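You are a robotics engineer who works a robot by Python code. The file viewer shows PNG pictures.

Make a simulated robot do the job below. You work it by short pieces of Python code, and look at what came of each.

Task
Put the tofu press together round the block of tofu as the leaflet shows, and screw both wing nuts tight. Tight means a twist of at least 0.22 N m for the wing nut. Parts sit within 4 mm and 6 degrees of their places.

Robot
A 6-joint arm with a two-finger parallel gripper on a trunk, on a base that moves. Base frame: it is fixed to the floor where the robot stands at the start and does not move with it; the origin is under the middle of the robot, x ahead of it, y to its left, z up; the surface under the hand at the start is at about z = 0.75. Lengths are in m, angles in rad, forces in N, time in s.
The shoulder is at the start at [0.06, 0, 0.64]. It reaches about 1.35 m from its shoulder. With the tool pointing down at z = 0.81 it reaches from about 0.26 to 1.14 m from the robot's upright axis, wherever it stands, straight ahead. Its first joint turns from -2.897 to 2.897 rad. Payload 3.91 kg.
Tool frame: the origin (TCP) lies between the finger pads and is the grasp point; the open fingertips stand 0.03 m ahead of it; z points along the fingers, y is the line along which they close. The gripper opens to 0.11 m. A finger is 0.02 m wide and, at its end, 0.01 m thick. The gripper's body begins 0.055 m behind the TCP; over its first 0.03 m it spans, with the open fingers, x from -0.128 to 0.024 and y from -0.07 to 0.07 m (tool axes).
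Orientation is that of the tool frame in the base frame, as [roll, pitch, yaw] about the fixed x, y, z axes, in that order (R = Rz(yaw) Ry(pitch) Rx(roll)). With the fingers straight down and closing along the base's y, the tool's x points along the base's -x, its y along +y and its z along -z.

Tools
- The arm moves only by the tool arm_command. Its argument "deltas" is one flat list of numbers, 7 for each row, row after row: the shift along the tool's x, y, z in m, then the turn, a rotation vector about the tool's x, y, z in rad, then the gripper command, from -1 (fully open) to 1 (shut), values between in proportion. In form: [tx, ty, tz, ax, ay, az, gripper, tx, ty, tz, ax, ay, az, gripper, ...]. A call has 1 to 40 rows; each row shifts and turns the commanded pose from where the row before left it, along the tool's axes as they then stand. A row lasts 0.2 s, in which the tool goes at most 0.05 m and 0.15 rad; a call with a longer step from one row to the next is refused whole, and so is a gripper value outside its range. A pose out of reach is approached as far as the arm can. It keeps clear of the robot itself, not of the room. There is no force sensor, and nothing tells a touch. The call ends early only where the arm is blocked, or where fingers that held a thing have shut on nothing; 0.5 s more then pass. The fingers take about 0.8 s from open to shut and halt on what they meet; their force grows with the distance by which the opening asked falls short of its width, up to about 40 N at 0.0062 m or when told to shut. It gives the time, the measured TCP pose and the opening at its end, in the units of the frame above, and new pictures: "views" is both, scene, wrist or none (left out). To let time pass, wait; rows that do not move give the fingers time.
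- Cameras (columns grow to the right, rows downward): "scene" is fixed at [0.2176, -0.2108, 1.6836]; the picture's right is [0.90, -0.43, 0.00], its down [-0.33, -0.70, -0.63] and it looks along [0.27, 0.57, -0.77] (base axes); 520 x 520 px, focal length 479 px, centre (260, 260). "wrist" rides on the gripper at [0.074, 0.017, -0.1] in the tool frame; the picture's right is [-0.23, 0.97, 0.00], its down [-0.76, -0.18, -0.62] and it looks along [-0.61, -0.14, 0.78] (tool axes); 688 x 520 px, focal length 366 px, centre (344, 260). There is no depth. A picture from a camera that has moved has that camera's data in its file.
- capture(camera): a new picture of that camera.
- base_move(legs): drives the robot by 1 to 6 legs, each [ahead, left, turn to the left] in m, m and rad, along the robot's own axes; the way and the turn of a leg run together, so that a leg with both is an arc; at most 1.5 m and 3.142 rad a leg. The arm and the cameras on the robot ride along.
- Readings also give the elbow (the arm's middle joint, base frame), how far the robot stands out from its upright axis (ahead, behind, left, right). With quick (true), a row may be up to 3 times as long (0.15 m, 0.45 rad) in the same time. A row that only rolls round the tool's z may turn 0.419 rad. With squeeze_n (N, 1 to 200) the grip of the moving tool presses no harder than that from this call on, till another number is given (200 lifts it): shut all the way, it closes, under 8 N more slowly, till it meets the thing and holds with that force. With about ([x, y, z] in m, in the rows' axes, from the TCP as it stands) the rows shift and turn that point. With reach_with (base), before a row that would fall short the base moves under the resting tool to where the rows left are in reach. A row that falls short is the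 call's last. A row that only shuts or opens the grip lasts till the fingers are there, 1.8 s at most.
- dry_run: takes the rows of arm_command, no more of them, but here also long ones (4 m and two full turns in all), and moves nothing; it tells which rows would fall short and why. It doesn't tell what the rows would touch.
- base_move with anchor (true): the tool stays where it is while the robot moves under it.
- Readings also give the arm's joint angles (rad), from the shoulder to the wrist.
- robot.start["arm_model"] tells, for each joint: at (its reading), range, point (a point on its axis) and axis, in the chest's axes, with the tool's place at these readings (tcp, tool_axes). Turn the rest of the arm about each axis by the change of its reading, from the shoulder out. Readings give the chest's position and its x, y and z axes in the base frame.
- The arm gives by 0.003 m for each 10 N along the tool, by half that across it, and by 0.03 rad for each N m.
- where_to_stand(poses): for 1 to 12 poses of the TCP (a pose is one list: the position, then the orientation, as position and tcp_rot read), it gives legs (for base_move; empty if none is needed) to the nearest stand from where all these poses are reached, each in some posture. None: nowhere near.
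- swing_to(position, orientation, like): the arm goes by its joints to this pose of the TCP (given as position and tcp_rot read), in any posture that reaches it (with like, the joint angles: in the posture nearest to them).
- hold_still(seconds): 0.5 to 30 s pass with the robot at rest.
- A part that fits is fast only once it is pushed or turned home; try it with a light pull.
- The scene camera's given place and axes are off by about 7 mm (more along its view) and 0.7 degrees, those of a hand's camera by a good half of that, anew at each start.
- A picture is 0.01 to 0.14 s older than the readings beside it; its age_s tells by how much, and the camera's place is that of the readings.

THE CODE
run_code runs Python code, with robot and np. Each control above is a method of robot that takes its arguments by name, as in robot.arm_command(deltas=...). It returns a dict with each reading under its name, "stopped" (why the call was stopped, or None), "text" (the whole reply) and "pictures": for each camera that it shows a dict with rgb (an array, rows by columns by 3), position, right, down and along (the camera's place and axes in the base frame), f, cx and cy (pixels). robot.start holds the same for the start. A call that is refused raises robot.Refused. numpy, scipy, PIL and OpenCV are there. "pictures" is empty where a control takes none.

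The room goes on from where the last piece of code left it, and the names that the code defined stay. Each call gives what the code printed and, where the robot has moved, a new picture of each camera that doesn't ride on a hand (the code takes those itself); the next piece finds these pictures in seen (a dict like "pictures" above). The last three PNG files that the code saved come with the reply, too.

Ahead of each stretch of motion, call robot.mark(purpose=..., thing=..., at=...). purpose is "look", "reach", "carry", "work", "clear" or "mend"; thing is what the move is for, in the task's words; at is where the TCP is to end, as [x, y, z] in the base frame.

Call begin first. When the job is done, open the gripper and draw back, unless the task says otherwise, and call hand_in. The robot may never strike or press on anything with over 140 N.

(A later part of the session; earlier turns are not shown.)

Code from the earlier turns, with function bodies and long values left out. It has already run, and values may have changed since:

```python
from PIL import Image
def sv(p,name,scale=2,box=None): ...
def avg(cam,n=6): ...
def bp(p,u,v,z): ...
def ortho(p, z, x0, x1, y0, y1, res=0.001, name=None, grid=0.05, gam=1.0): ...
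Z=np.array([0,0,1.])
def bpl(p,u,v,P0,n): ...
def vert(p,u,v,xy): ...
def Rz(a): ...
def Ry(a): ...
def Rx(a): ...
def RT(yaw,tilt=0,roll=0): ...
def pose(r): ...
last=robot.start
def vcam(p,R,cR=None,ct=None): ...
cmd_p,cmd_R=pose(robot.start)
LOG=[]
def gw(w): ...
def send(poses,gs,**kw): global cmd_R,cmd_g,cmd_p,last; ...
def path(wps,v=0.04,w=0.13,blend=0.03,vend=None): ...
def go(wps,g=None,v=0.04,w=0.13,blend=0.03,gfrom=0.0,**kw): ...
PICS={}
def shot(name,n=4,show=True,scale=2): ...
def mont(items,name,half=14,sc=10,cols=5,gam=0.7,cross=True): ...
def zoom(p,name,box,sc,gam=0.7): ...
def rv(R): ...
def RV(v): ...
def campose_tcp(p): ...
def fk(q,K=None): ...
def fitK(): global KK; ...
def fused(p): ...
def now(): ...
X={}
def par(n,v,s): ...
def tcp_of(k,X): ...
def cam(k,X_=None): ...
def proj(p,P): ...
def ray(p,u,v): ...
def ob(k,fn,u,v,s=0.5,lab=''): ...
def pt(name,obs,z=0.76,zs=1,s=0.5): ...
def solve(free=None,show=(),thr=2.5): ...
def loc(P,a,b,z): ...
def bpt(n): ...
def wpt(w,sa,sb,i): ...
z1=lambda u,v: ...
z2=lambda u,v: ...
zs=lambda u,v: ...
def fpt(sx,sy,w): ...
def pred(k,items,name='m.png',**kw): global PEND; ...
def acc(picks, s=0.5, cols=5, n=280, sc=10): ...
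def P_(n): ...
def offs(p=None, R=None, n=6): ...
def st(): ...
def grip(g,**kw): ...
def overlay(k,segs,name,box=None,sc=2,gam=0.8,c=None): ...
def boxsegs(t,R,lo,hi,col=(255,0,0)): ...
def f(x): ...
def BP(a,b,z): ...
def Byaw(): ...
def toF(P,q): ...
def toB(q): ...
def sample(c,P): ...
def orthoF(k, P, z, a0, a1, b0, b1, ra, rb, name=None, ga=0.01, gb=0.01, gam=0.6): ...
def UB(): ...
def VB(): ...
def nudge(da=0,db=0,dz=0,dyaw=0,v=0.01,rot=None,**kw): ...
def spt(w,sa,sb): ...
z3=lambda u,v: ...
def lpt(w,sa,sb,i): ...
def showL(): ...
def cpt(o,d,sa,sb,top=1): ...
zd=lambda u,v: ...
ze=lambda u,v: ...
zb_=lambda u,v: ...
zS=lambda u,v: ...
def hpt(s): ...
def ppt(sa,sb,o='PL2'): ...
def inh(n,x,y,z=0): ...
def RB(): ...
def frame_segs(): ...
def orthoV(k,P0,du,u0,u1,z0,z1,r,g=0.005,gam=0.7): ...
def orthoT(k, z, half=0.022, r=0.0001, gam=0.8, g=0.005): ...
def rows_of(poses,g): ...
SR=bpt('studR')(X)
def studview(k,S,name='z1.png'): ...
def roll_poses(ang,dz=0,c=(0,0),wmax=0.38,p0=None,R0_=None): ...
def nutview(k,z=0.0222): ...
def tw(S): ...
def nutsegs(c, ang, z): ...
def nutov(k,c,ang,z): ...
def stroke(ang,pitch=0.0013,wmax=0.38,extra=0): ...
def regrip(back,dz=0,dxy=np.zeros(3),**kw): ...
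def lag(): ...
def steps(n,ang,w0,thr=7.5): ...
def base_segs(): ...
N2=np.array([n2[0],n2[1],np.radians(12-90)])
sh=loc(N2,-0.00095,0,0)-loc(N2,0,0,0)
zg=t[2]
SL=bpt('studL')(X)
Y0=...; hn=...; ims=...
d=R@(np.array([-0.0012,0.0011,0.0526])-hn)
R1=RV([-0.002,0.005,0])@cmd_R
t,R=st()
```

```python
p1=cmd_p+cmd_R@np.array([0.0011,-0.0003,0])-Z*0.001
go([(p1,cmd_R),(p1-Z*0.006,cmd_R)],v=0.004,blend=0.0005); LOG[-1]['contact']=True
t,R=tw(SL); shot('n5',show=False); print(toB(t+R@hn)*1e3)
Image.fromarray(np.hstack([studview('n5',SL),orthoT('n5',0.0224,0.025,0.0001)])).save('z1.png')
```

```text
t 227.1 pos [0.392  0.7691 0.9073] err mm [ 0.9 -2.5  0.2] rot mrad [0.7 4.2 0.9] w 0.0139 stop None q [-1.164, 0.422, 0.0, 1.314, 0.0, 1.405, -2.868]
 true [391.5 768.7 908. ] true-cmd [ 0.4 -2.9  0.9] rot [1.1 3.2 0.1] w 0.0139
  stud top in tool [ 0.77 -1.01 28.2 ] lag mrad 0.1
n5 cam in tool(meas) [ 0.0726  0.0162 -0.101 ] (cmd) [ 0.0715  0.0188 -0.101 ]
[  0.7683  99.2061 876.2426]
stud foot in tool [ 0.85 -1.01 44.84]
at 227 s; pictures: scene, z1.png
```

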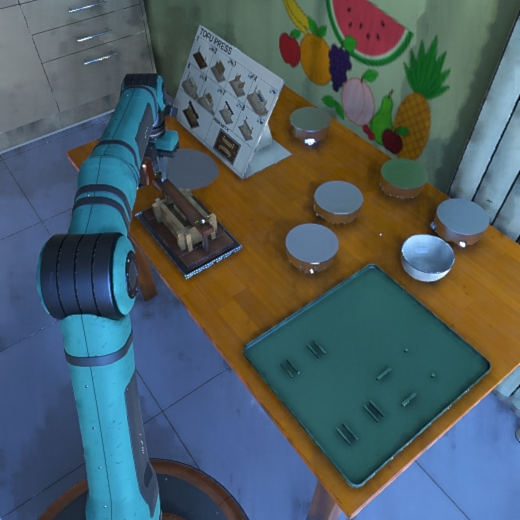

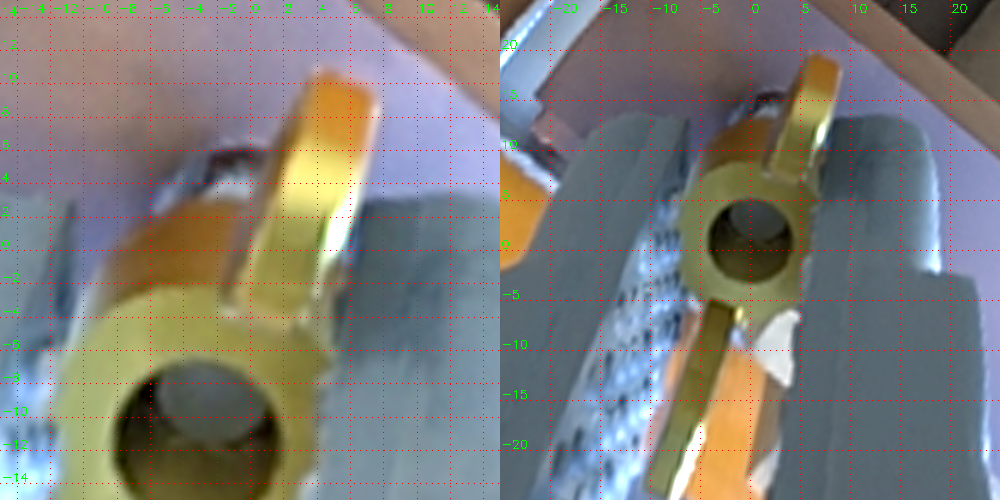

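```python
robot.mark(purpose='work',thing='second wing nut',at=list(np.r_[SL[:2],0.897]))
go([(cmd_p-Z*0.0105+cmd_R@np.array([0,-0.0003,0]),cmd_R)],v=0.005); LOG[-1]['contact']=True
t,R=tw(SL); shot('n6',show=False); print(toB(t+R@hn)*1e3)
if abs(t[2]-0.901)<0.0012:
    ps=roll_poses(np.radians(333),0.0,(0.0008,0)); send(ps,[1]*len(ps)); LOG[-1]['contact']=True
    t,R=tw(SL)
shot('n7',show=False)
Image.fromarray(np.hstack([nutov('n6',(0.95,0),-22.5,22.4),nutov('n7',(0.95,0),-22.5,22.4)])).save('z2.png')
Image.fromarray(np.hstack([orthoT(k,z,0.01,0.00005,g=0.002) for k,z in (('n6',0.0224),('n7',0.0224))])).save('z1.png')
```

```text
t 228.2 pos [0.3901 0.7677 0.9007] err mm [-0.7 -4.   4.1] rot mrad [2.3 3.  0.9] w 0.0139 stop None q [-1.166, 0.424, 0.0, 1.326, 0.0, 1.391, -2.868]
 true [390.4 768.8 900.5] true-cmd [-0.4 -3.   3.9] rot [3.2 2.8 0.9] w 0.0139
  stud top in tool [ 1.27 -0.06 20.7 ] lag mrad 0.9
n6 cam in tool(meas) [ 0.0752  0.017  -0.1004] (cmd) [ 0.0716  0.0193 -0.1044]
[ -0.2473  99.6177 868.7389]
t 232.2 pos [0.3912 0.7679 0.8991] err mm [ 0.  -3.7  2.5] rot mrad [ 4.5 -2.5  6.6] w 0.0139 stop None q [-1.166, 0.422, 0.0, 1.332, -0.002, 1.384, 2.941]
 true [390.8 768.  898.9] true-cmd [-0.4 -3.6  2.2] rot [ 4.4 -1.1  5.4] w 0.0139
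  stud top in tool [ 1.8  -0.1  19.02] lag mrad 5.4
n7 cam in tool(meas) [ 0.0732  0.0174 -0.1   ] (cmd) [ 0.0693  0.0175 -0.1028]
at 232 s; pictures: scene, z2.png, z1.png
```

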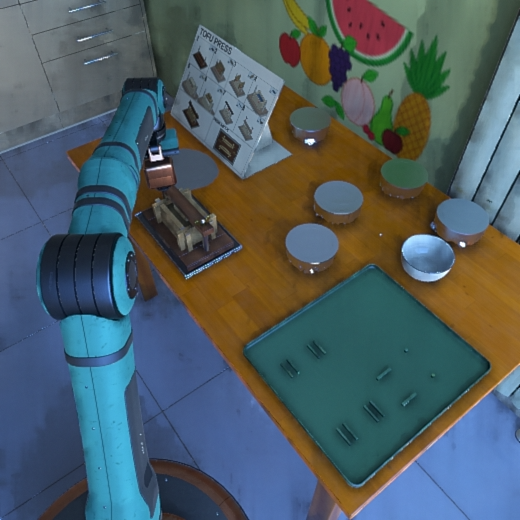

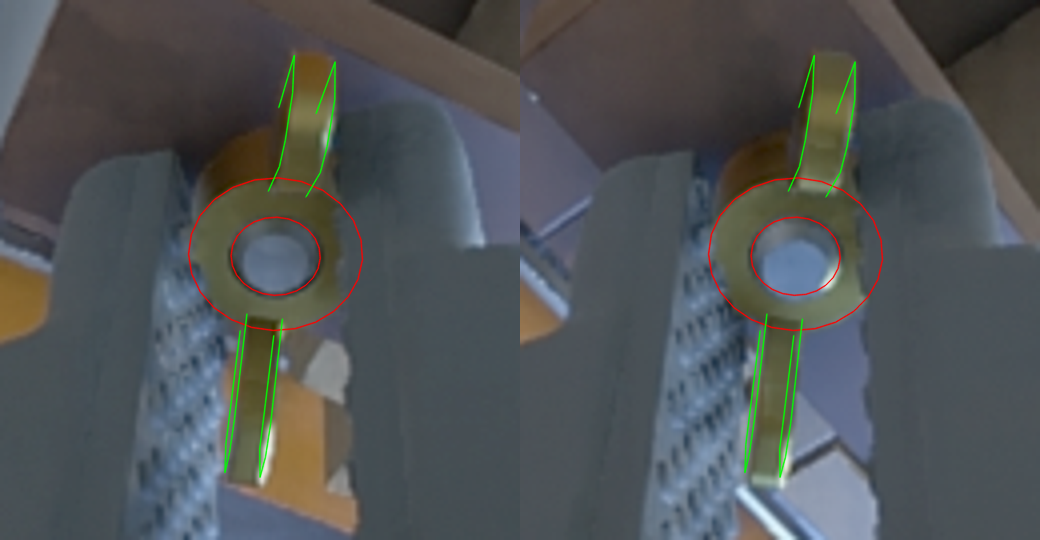

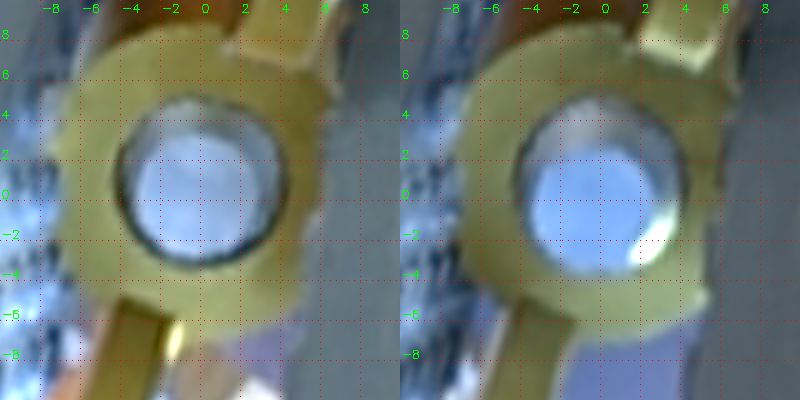

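```python
ks=[]
for i,a in enumerate((315,225,315)):
    if i==0: regrip(a,0.004,cmd_R@np.array([0.001,0,0]))
    else: regrip(a)
    if not 0.0133<last['gripper_width']<0.0143: print('odd grip'); break
    stroke(a,pitch=0.0015); t,R=tw(SL); k='n%d'%(8+i); shot(k,show=False); ks.append(k)
    if rv(R@cmd_R.T)[2]>0.011 or last['gripper_width']>0.0142 or last['stopped']: break
Image.fromarray(np.hstack([nutov(k,(0,0),a,24) for k,a in zip(ks,(22.5,-22.5,22.5))])).save('z2.png')
Image.fromarray(np.hstack([orthoT(k,0.024,0.01,0.00005,g=0.002) for k in ks])).save('z1.png')
```

```text
t 237.1 pos [0.3919 0.7688 0.9001] err mm [ 0.5 -3.8 -0.5] rot mrad [3.4 1.4 1. ] w 0.0139 stop None q [-1.166, 0.426, 0.0, 1.323, 0.0, 1.393, -2.552]
t 240.9 pos [0.3907 0.7698 0.8993] err mm [-0.7 -2.8 -0. ] rot mrad [ 3.9 -0.4  3.6] w 0.0139 stop None q [-1.166, 0.424, 0.0, 1.328, -0.002, 1.386, 2.943]
 true [390.6 769.4 899. ] true-cmd [-0.8 -3.1 -0.3] rot [ 3.9 -0.5  2.8] w 0.0139
  stud top in tool [ 0.46  0.38 19.21] lag mrad 2.8
n8 cam in tool(meas) [ 0.0728  0.0168 -0.0995] (cmd) [ 0.0696  0.0165 -0.0997]
t 245.1 pos [0.3904 0.7703 0.899 ] err mm [-1.  -2.3 -0.3] rot mrad [ 3.6 -1.6  2.8] w 0.0139 stop None q [-1.166, 0.424, 0.0, 1.326, -0.002, 1.388, -0.981]
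t 248.1 pos [0.3904 0.7686 0.8978] err mm [-1.  -4.  -0.6] rot mrad [ 0.4  2.6 -0.4] w 0.0139 stop None q [-1.166, 0.426, 0.0, 1.326, 0.0, 1.391, 2.946]
 true [390.9 769.1 898.7] true-cmd [-0.4 -3.4  0.3] rot [-0.   2.8 -0.9] w 0.0139
  stud top in tool [ 0.75  0.06 18.87] lag mrad -0.9
n9 cam in tool(meas) [ 0.0745  0.0187 -0.1021] (cmd) [ 0.0704  0.0189 -0.1015]
t 253.1 pos [0.3915 0.7694 0.8981] err mm [ 0.1 -3.2 -0.3] rot mrad [-0.7  2.2  1. ] w 0.0139 stop None q [-1.166, 0.428, 0.0, 1.325, 0.0, 1.393, -2.555]
t 256.9 pos [0.3912 0.77   0.897 ] err mm [-0.2 -2.6 -0.1] rot mrad [ 6.8 -1.  -4.4] w 0.0139 stop None q [-1.166, 0.424, 0.0, 1.332, 0.0, 1.381, 2.95]
 true [391.2 769.5 897.1] true-cmd [-0.2 -3.1  0.1] rot [ 5.8 -0.4 -3.6] w 0.0139
  stud top in tool [ 0.25 -0.17 17.3 ] lag mrad -3.6
n10 cam in tool(meas) [ 0.073   0.0181 -0.1005] (cmd) [ 0.0697  0.0189 -0.101 ]
at 257 s; pictures: scene, z2.png, z1.png
```

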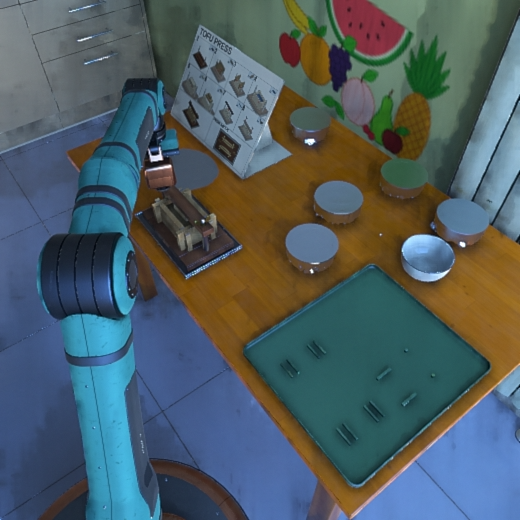

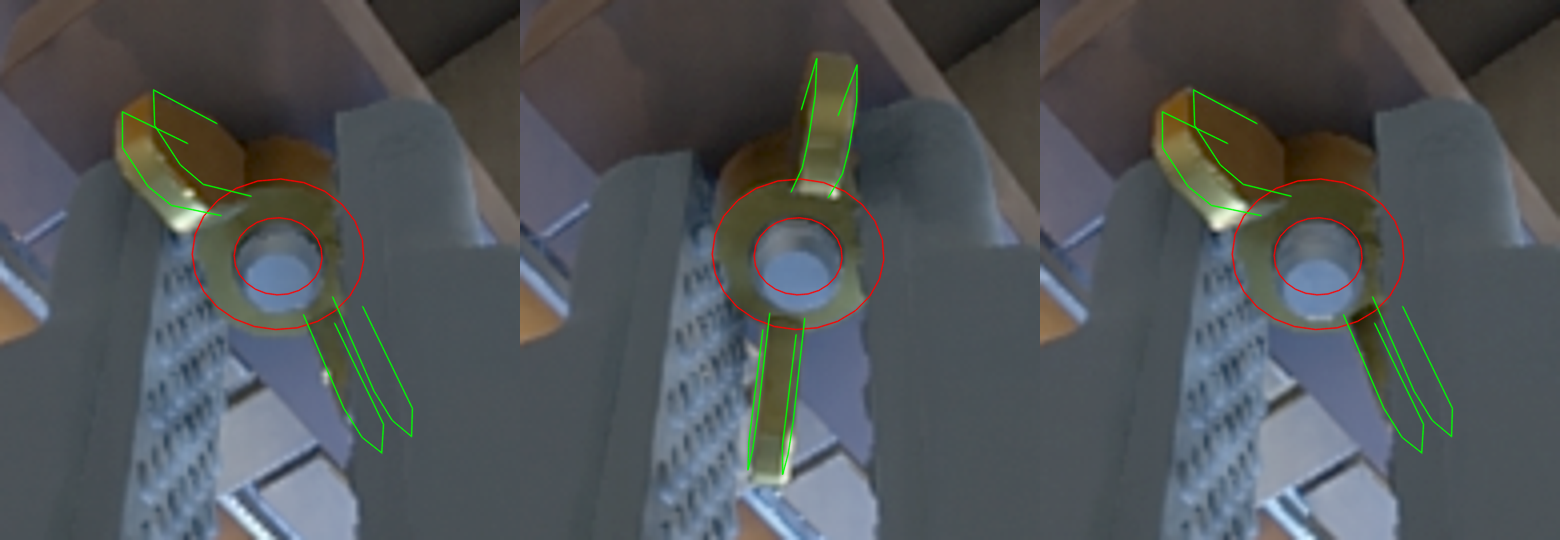

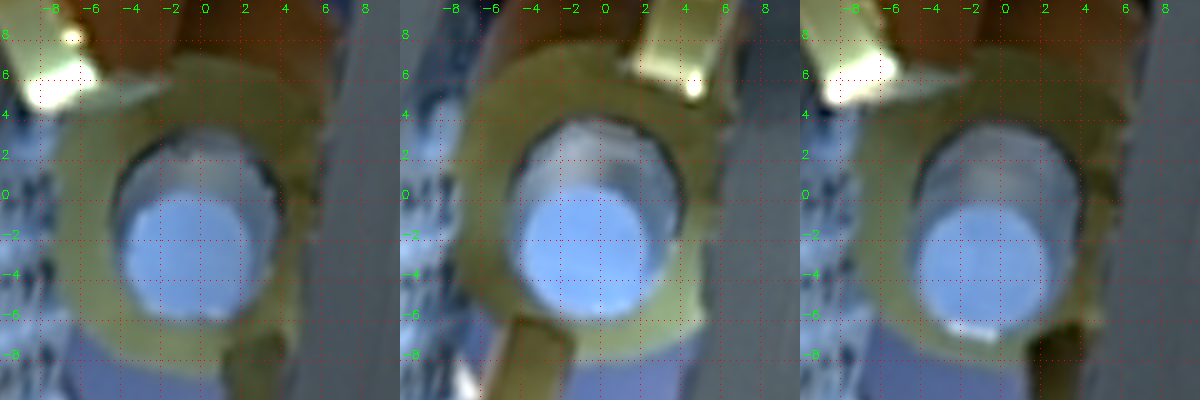

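```python
def wingang(k_or_p):
    pass
regrip(225,0.0008); w0=last['gripper_width']
stroke(185,pitch=0.0015); L=lag(); print('lag',L); shot('n11',show=False)
if L<10 and last['gripper_width']<w0+0.0002:
    stroke(40,pitch=0.0015); L=lag(); print('lag',L)
shot('n12',show=False)
ks=['n11','n12']
Image.fromarray(np.hstack([nutov(k,(0,0),-22.5,24) for k in ks])).save('z2.png')
Image.fromarray(np.hstack([orthoT(k,0.024,0.01,0.00005,g=0.002) for k in ks+['m15']])).save('z1.png')
```

```text
t 261.1 pos [0.3899 0.7689 0.8977] err mm [-1.5 -3.7 -0.2] rot mrad [1.1 4.1 2.8] w 0.0139 stop None q [-1.166, 0.426, 0.0, 1.326, 0.0, 1.389, -0.984]
t 263.7 pos [0.3919 0.7683 0.8967] err mm [ 0.5 -4.3 -0.4] rot mrad [ 6.2 -2.3  0.5] w 0.0139 stop None q [-1.166, 0.424, 0.0, 1.333, -0.002, 1.381, 2.248]
lag -0.020460430867288635
n11 cam in tool(meas) [ 0.0747  0.018  -0.1004] (cmd) [ 0.0703  0.0159 -0.1004]
t 264.9 pos [0.3916 0.7683 0.8965] err mm [ 0.2 -4.3 -0.4] rot mrad [ 4.9 -0.6 -3.4] w 0.0139 stop None q [-1.166, 0.424, 0.0, 1.333, -0.002, 1.381, 2.948]
lag -1.9559035842266381
n12 cam in tool(meas) [ 0.075  0.017 -0.101] (cmd) [ 0.0703  0.0184 -0.1009]
at 265 s; pictures: scene, z2.png, z1.png
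```

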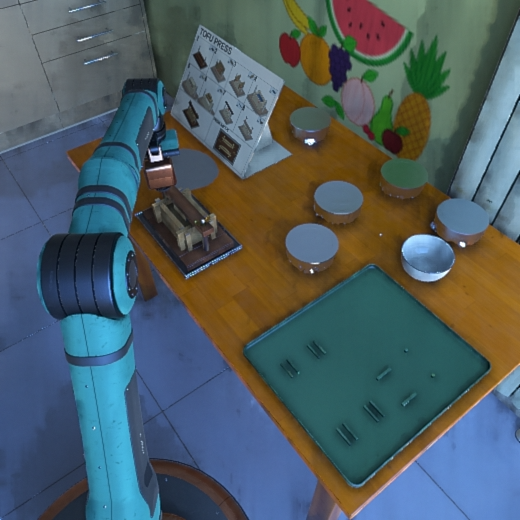

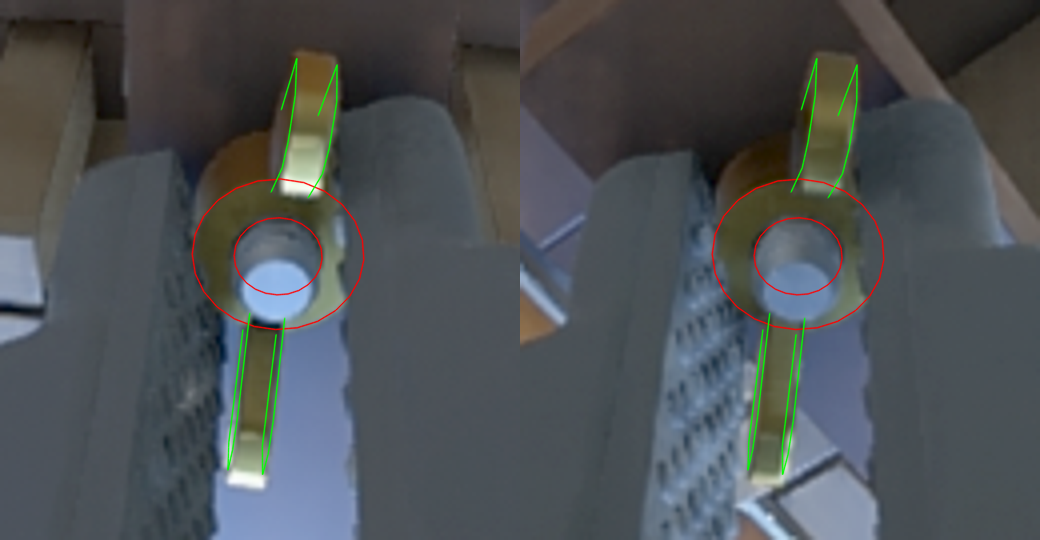

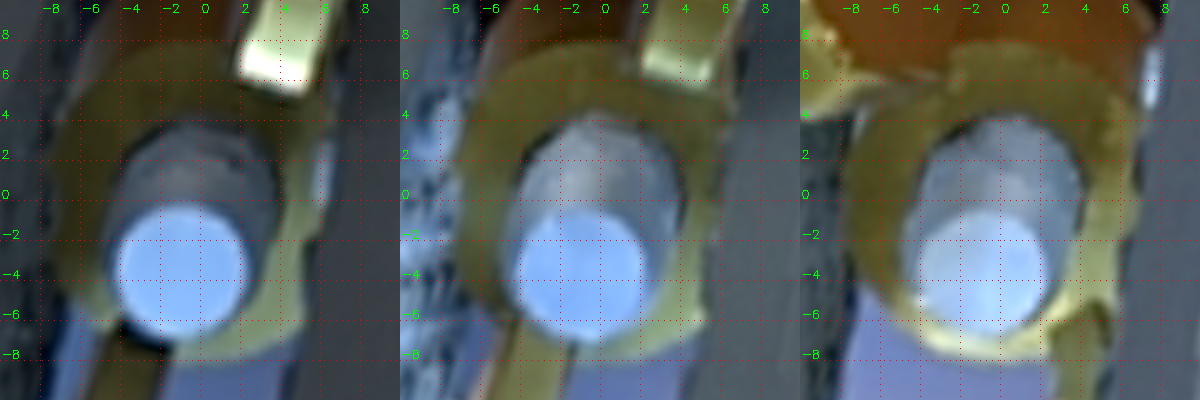

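```python
regrip(135,0.0005); L0=lag(); print('lag0',L0)
tot=0
for a in (35,20,15,15,15,15,15):
    stroke(a,pitch=0.0015,wmax=0.25); tot+=a; L=lag(); print('   turned',tot,'lag',round(L,1),'w',last['gripper_width'])
    if L>20 or last['gripper_width']>0.0146 or last['stopped']: break
shot('n13',scale=1.5)
Image.fromarray(np.hstack([nutov('n13',(0,0),a,24) for a in (22.5,33)])).save('z2.png')
```

```text
t 268.1 pos [0.3907 0.7684 0.8968] err mm [-0.7 -4.2 -0.6] rot mrad [ 3.7 -0.9  2.6] w 0.0139 stop None q [-1.166, 0.424, 0.0, 1.332, -0.003, 1.382, 0.588]
lag0 2.6988163548070343
t 269.5 pos [0.3907 0.7687 0.8967] err mm [-0.7 -3.9 -0.6] rot mrad [0.5 2.2 5.3] w 0.0139 stop None q [-1.166, 0.424, 0.0, 1.33, 0.0, 1.386, 1.197]
   turned 35 lag 4.2 w 0.0139
t 270.8 pos [0.39   0.7714 0.8974] err mm [-1.4 -1.2  0.2] rot mrad [ 4.1  4.7 15.4] w 0.0142 stop None q [-1.164, 0.426, 0.0, 1.328, 0.002, 1.386, 1.532]
   turned 55 lag 14.6 w 0.0142
t 271.9 pos [0.39   0.7714 0.8974] err mm [-1.4 -1.2  0.3] rot mrad [ 3.3  3.8 25.2] w 0.0141 stop None q [-1.164, 0.426, 0.0, 1.328, 0.002, 1.386, 1.785]
   turned 70 lag 24.3 w 0.0141
n13 cam in tool(meas) [ 0.0716  0.0179 -0.0997] (cmd) [ 0.072   0.0143 -0.1003]
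at 272 s; pictures: scene, n13.png, z2.png
```

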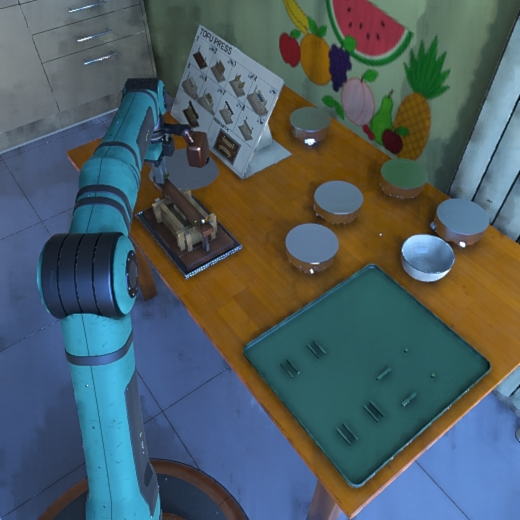

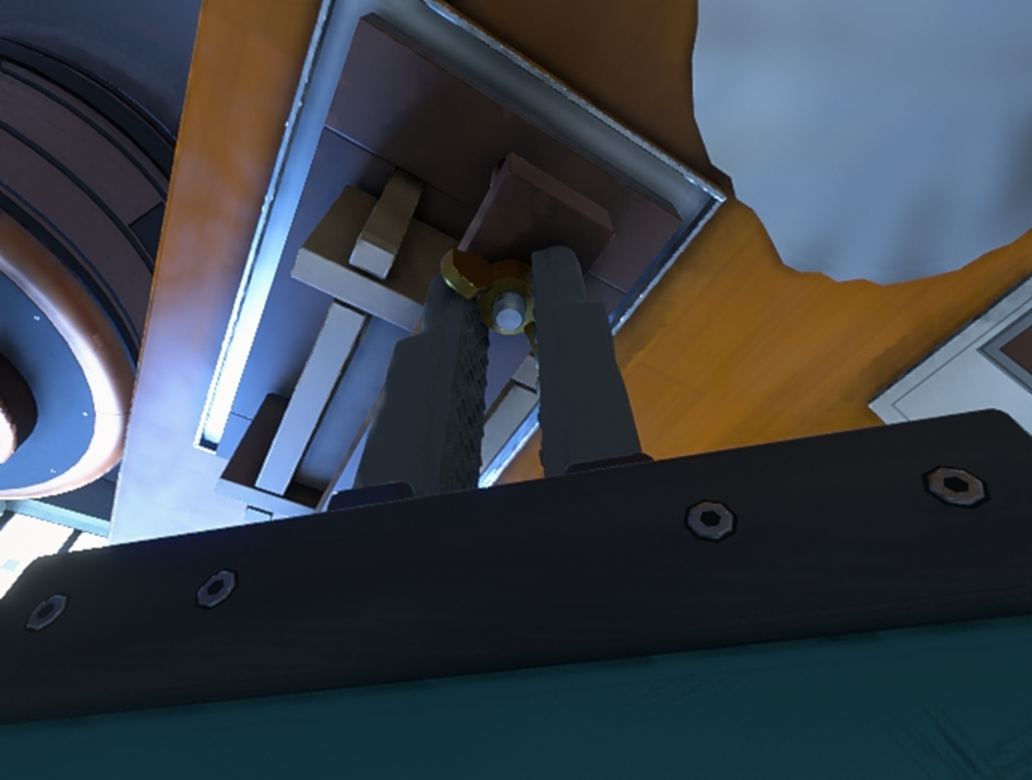

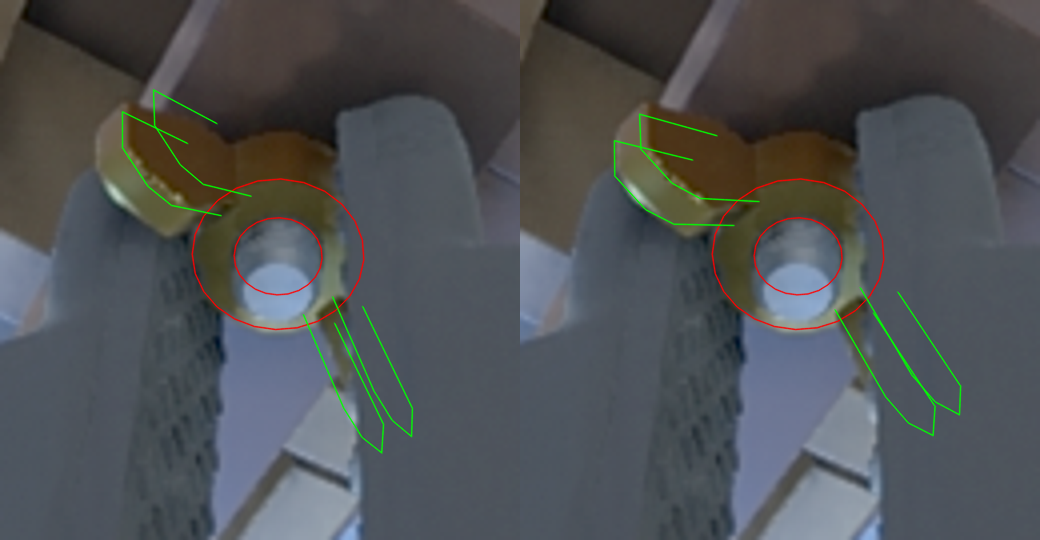

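```python
end=np.array([0.375,0.68,1.0])
robot.mark(purpose='clear',thing='tofu press',at=list(end))
R1=cmd_R@Rz(-0.022)
send([(cmd_p,R1),(cmd_p,R1)],[1,gw(0.04)]); print('lag after release',lag()); shot('n14',show=False)
go([(cmd_p+Z*0.055,cmd_R),(end,RT(10))],g=-1,v=0.035,blend=0.02)
st(); shot('o1',scale=2)
overlay('o1',frame_segs()+base_segs(),'z1.png',(100,0,600,300),2.7)
PICS['S8']=avg('scene',6)
Image.fromarray(np.hstack([overlay(k,[],None,None,1.4,1) for k in ('S1','S8')])).save('z2.png')
```

```text
t 272.6 pos [0.3898 0.7719 0.8979] err mm [-1.6 -0.7  0.8] rot mrad [2.8 6.5 2.2] w 0.0403 stop None q [-1.164, 0.426, 0.0, 1.326, 0.003, 1.389, 1.787]
lag after release 0.18634506540113488
n14 cam in tool(meas) [ 0.0711  0.0171 -0.0993] (cmd) [ 0.0713  0.0156 -0.1005]
t 275.1 pos [0.3743 0.6779 1.0003] err mm [-0.7 -2.1  0.3] rot mrad [0.9 4.2 2.1] w 0.11 stop None q [-1.136, 0.253, 0.0, 1.391, 0.003, 1.494, 0.96]
 true [ 375.   678.1 1000. ] true-cmd [ 0.  -1.9 -0. ] rot [1.6 3.1 0.8] w 0.11
o1 cam in tool(meas) [ 0.0725  0.0172 -0.099 ] (cmd) [ 0.0732  0.0149 -0.0996]
at 275 s; pictures: scene, o1.png, z1.png, z2.png
```

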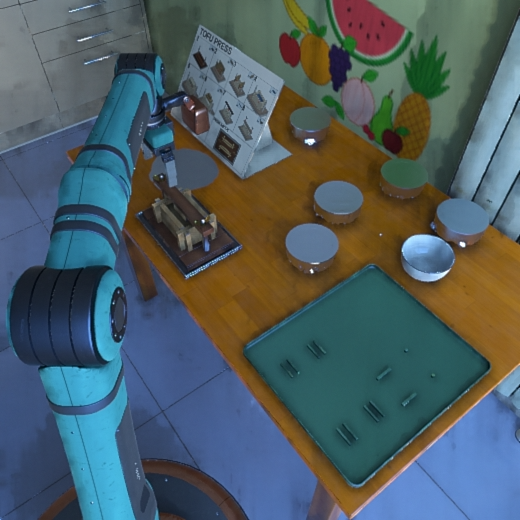

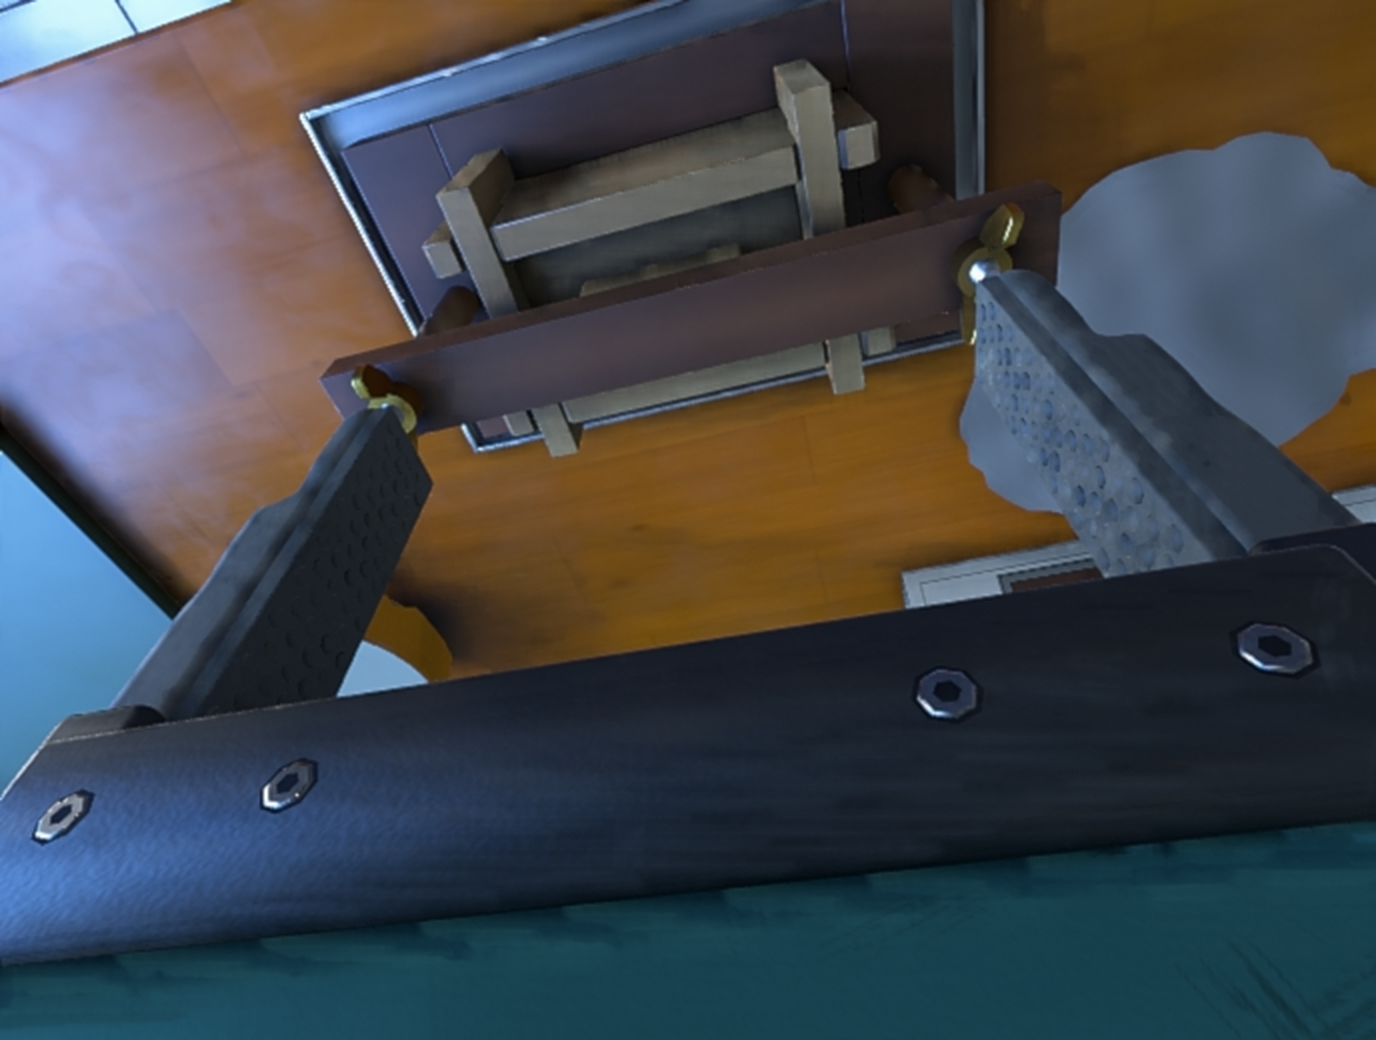

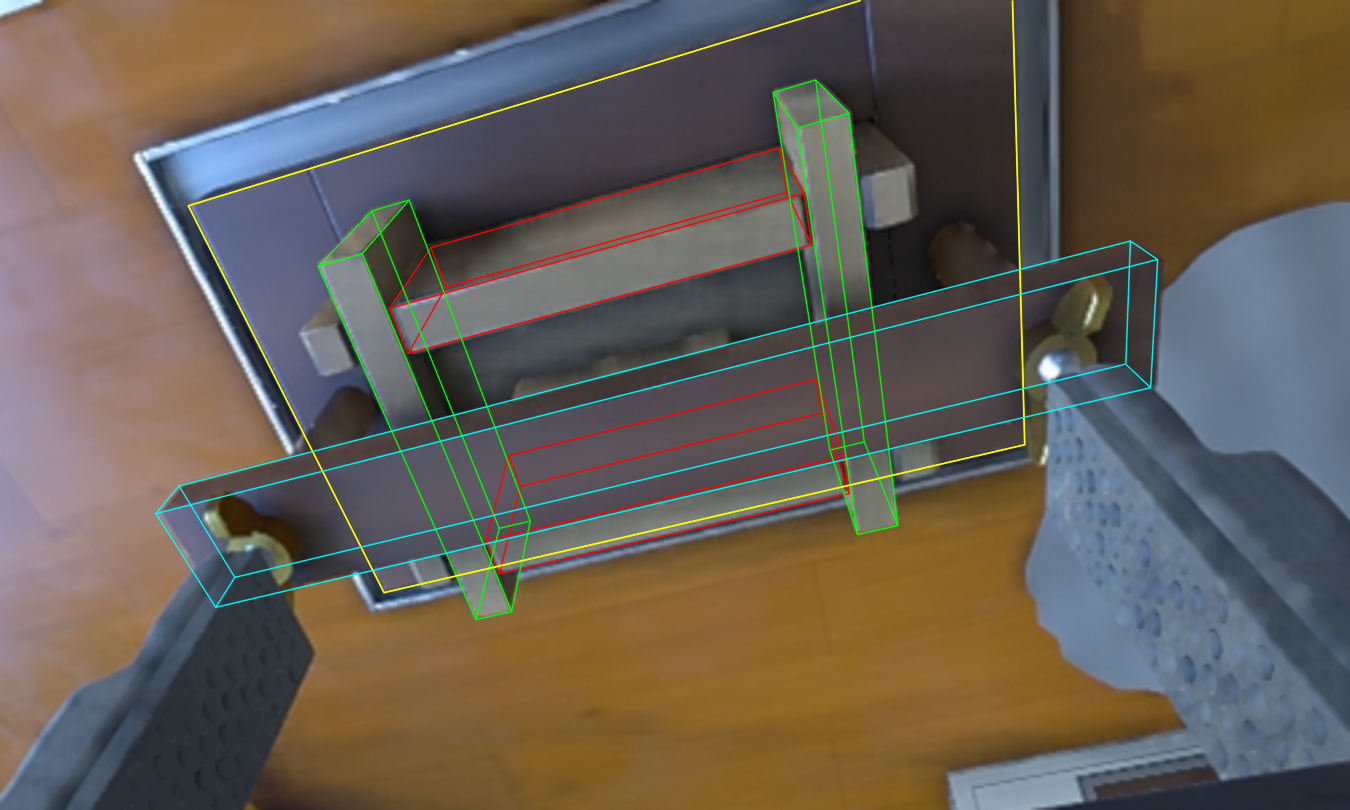

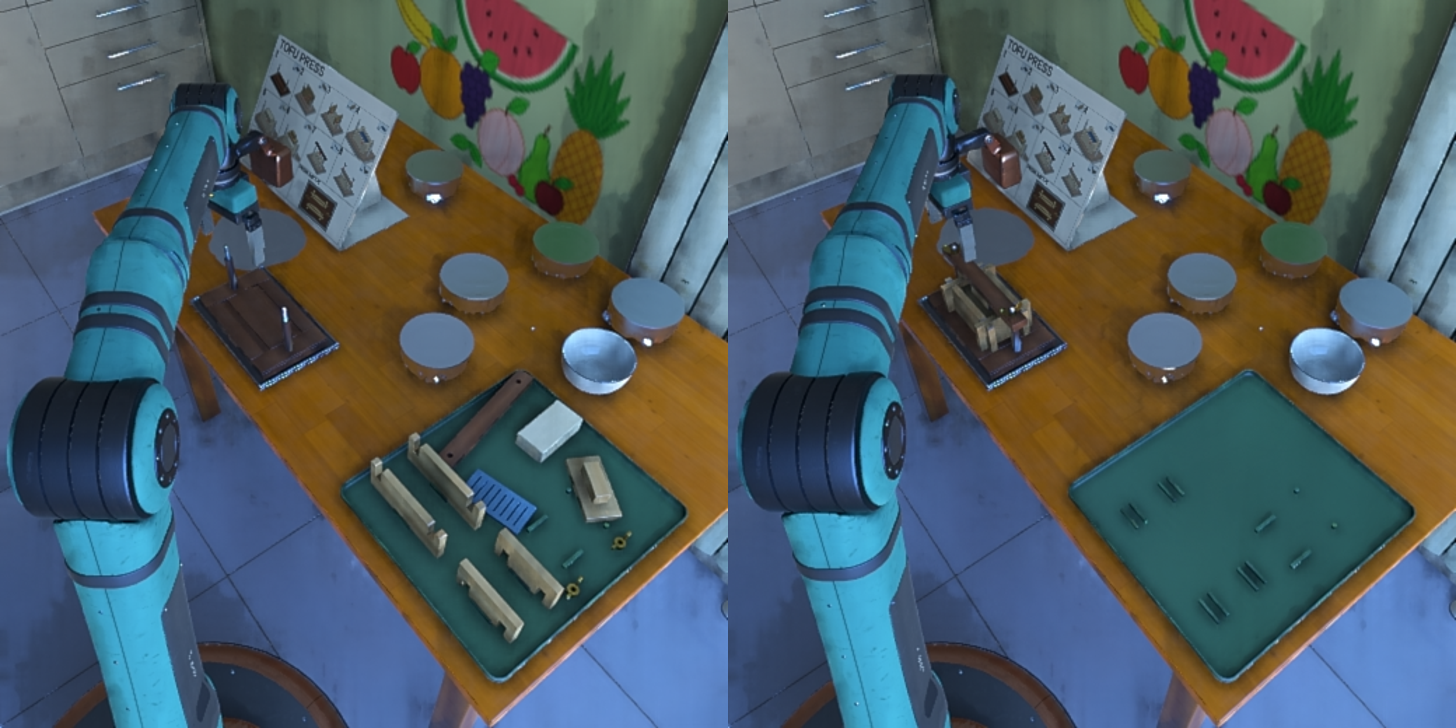

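Request:
hand_in()

```text
Handed in.
```

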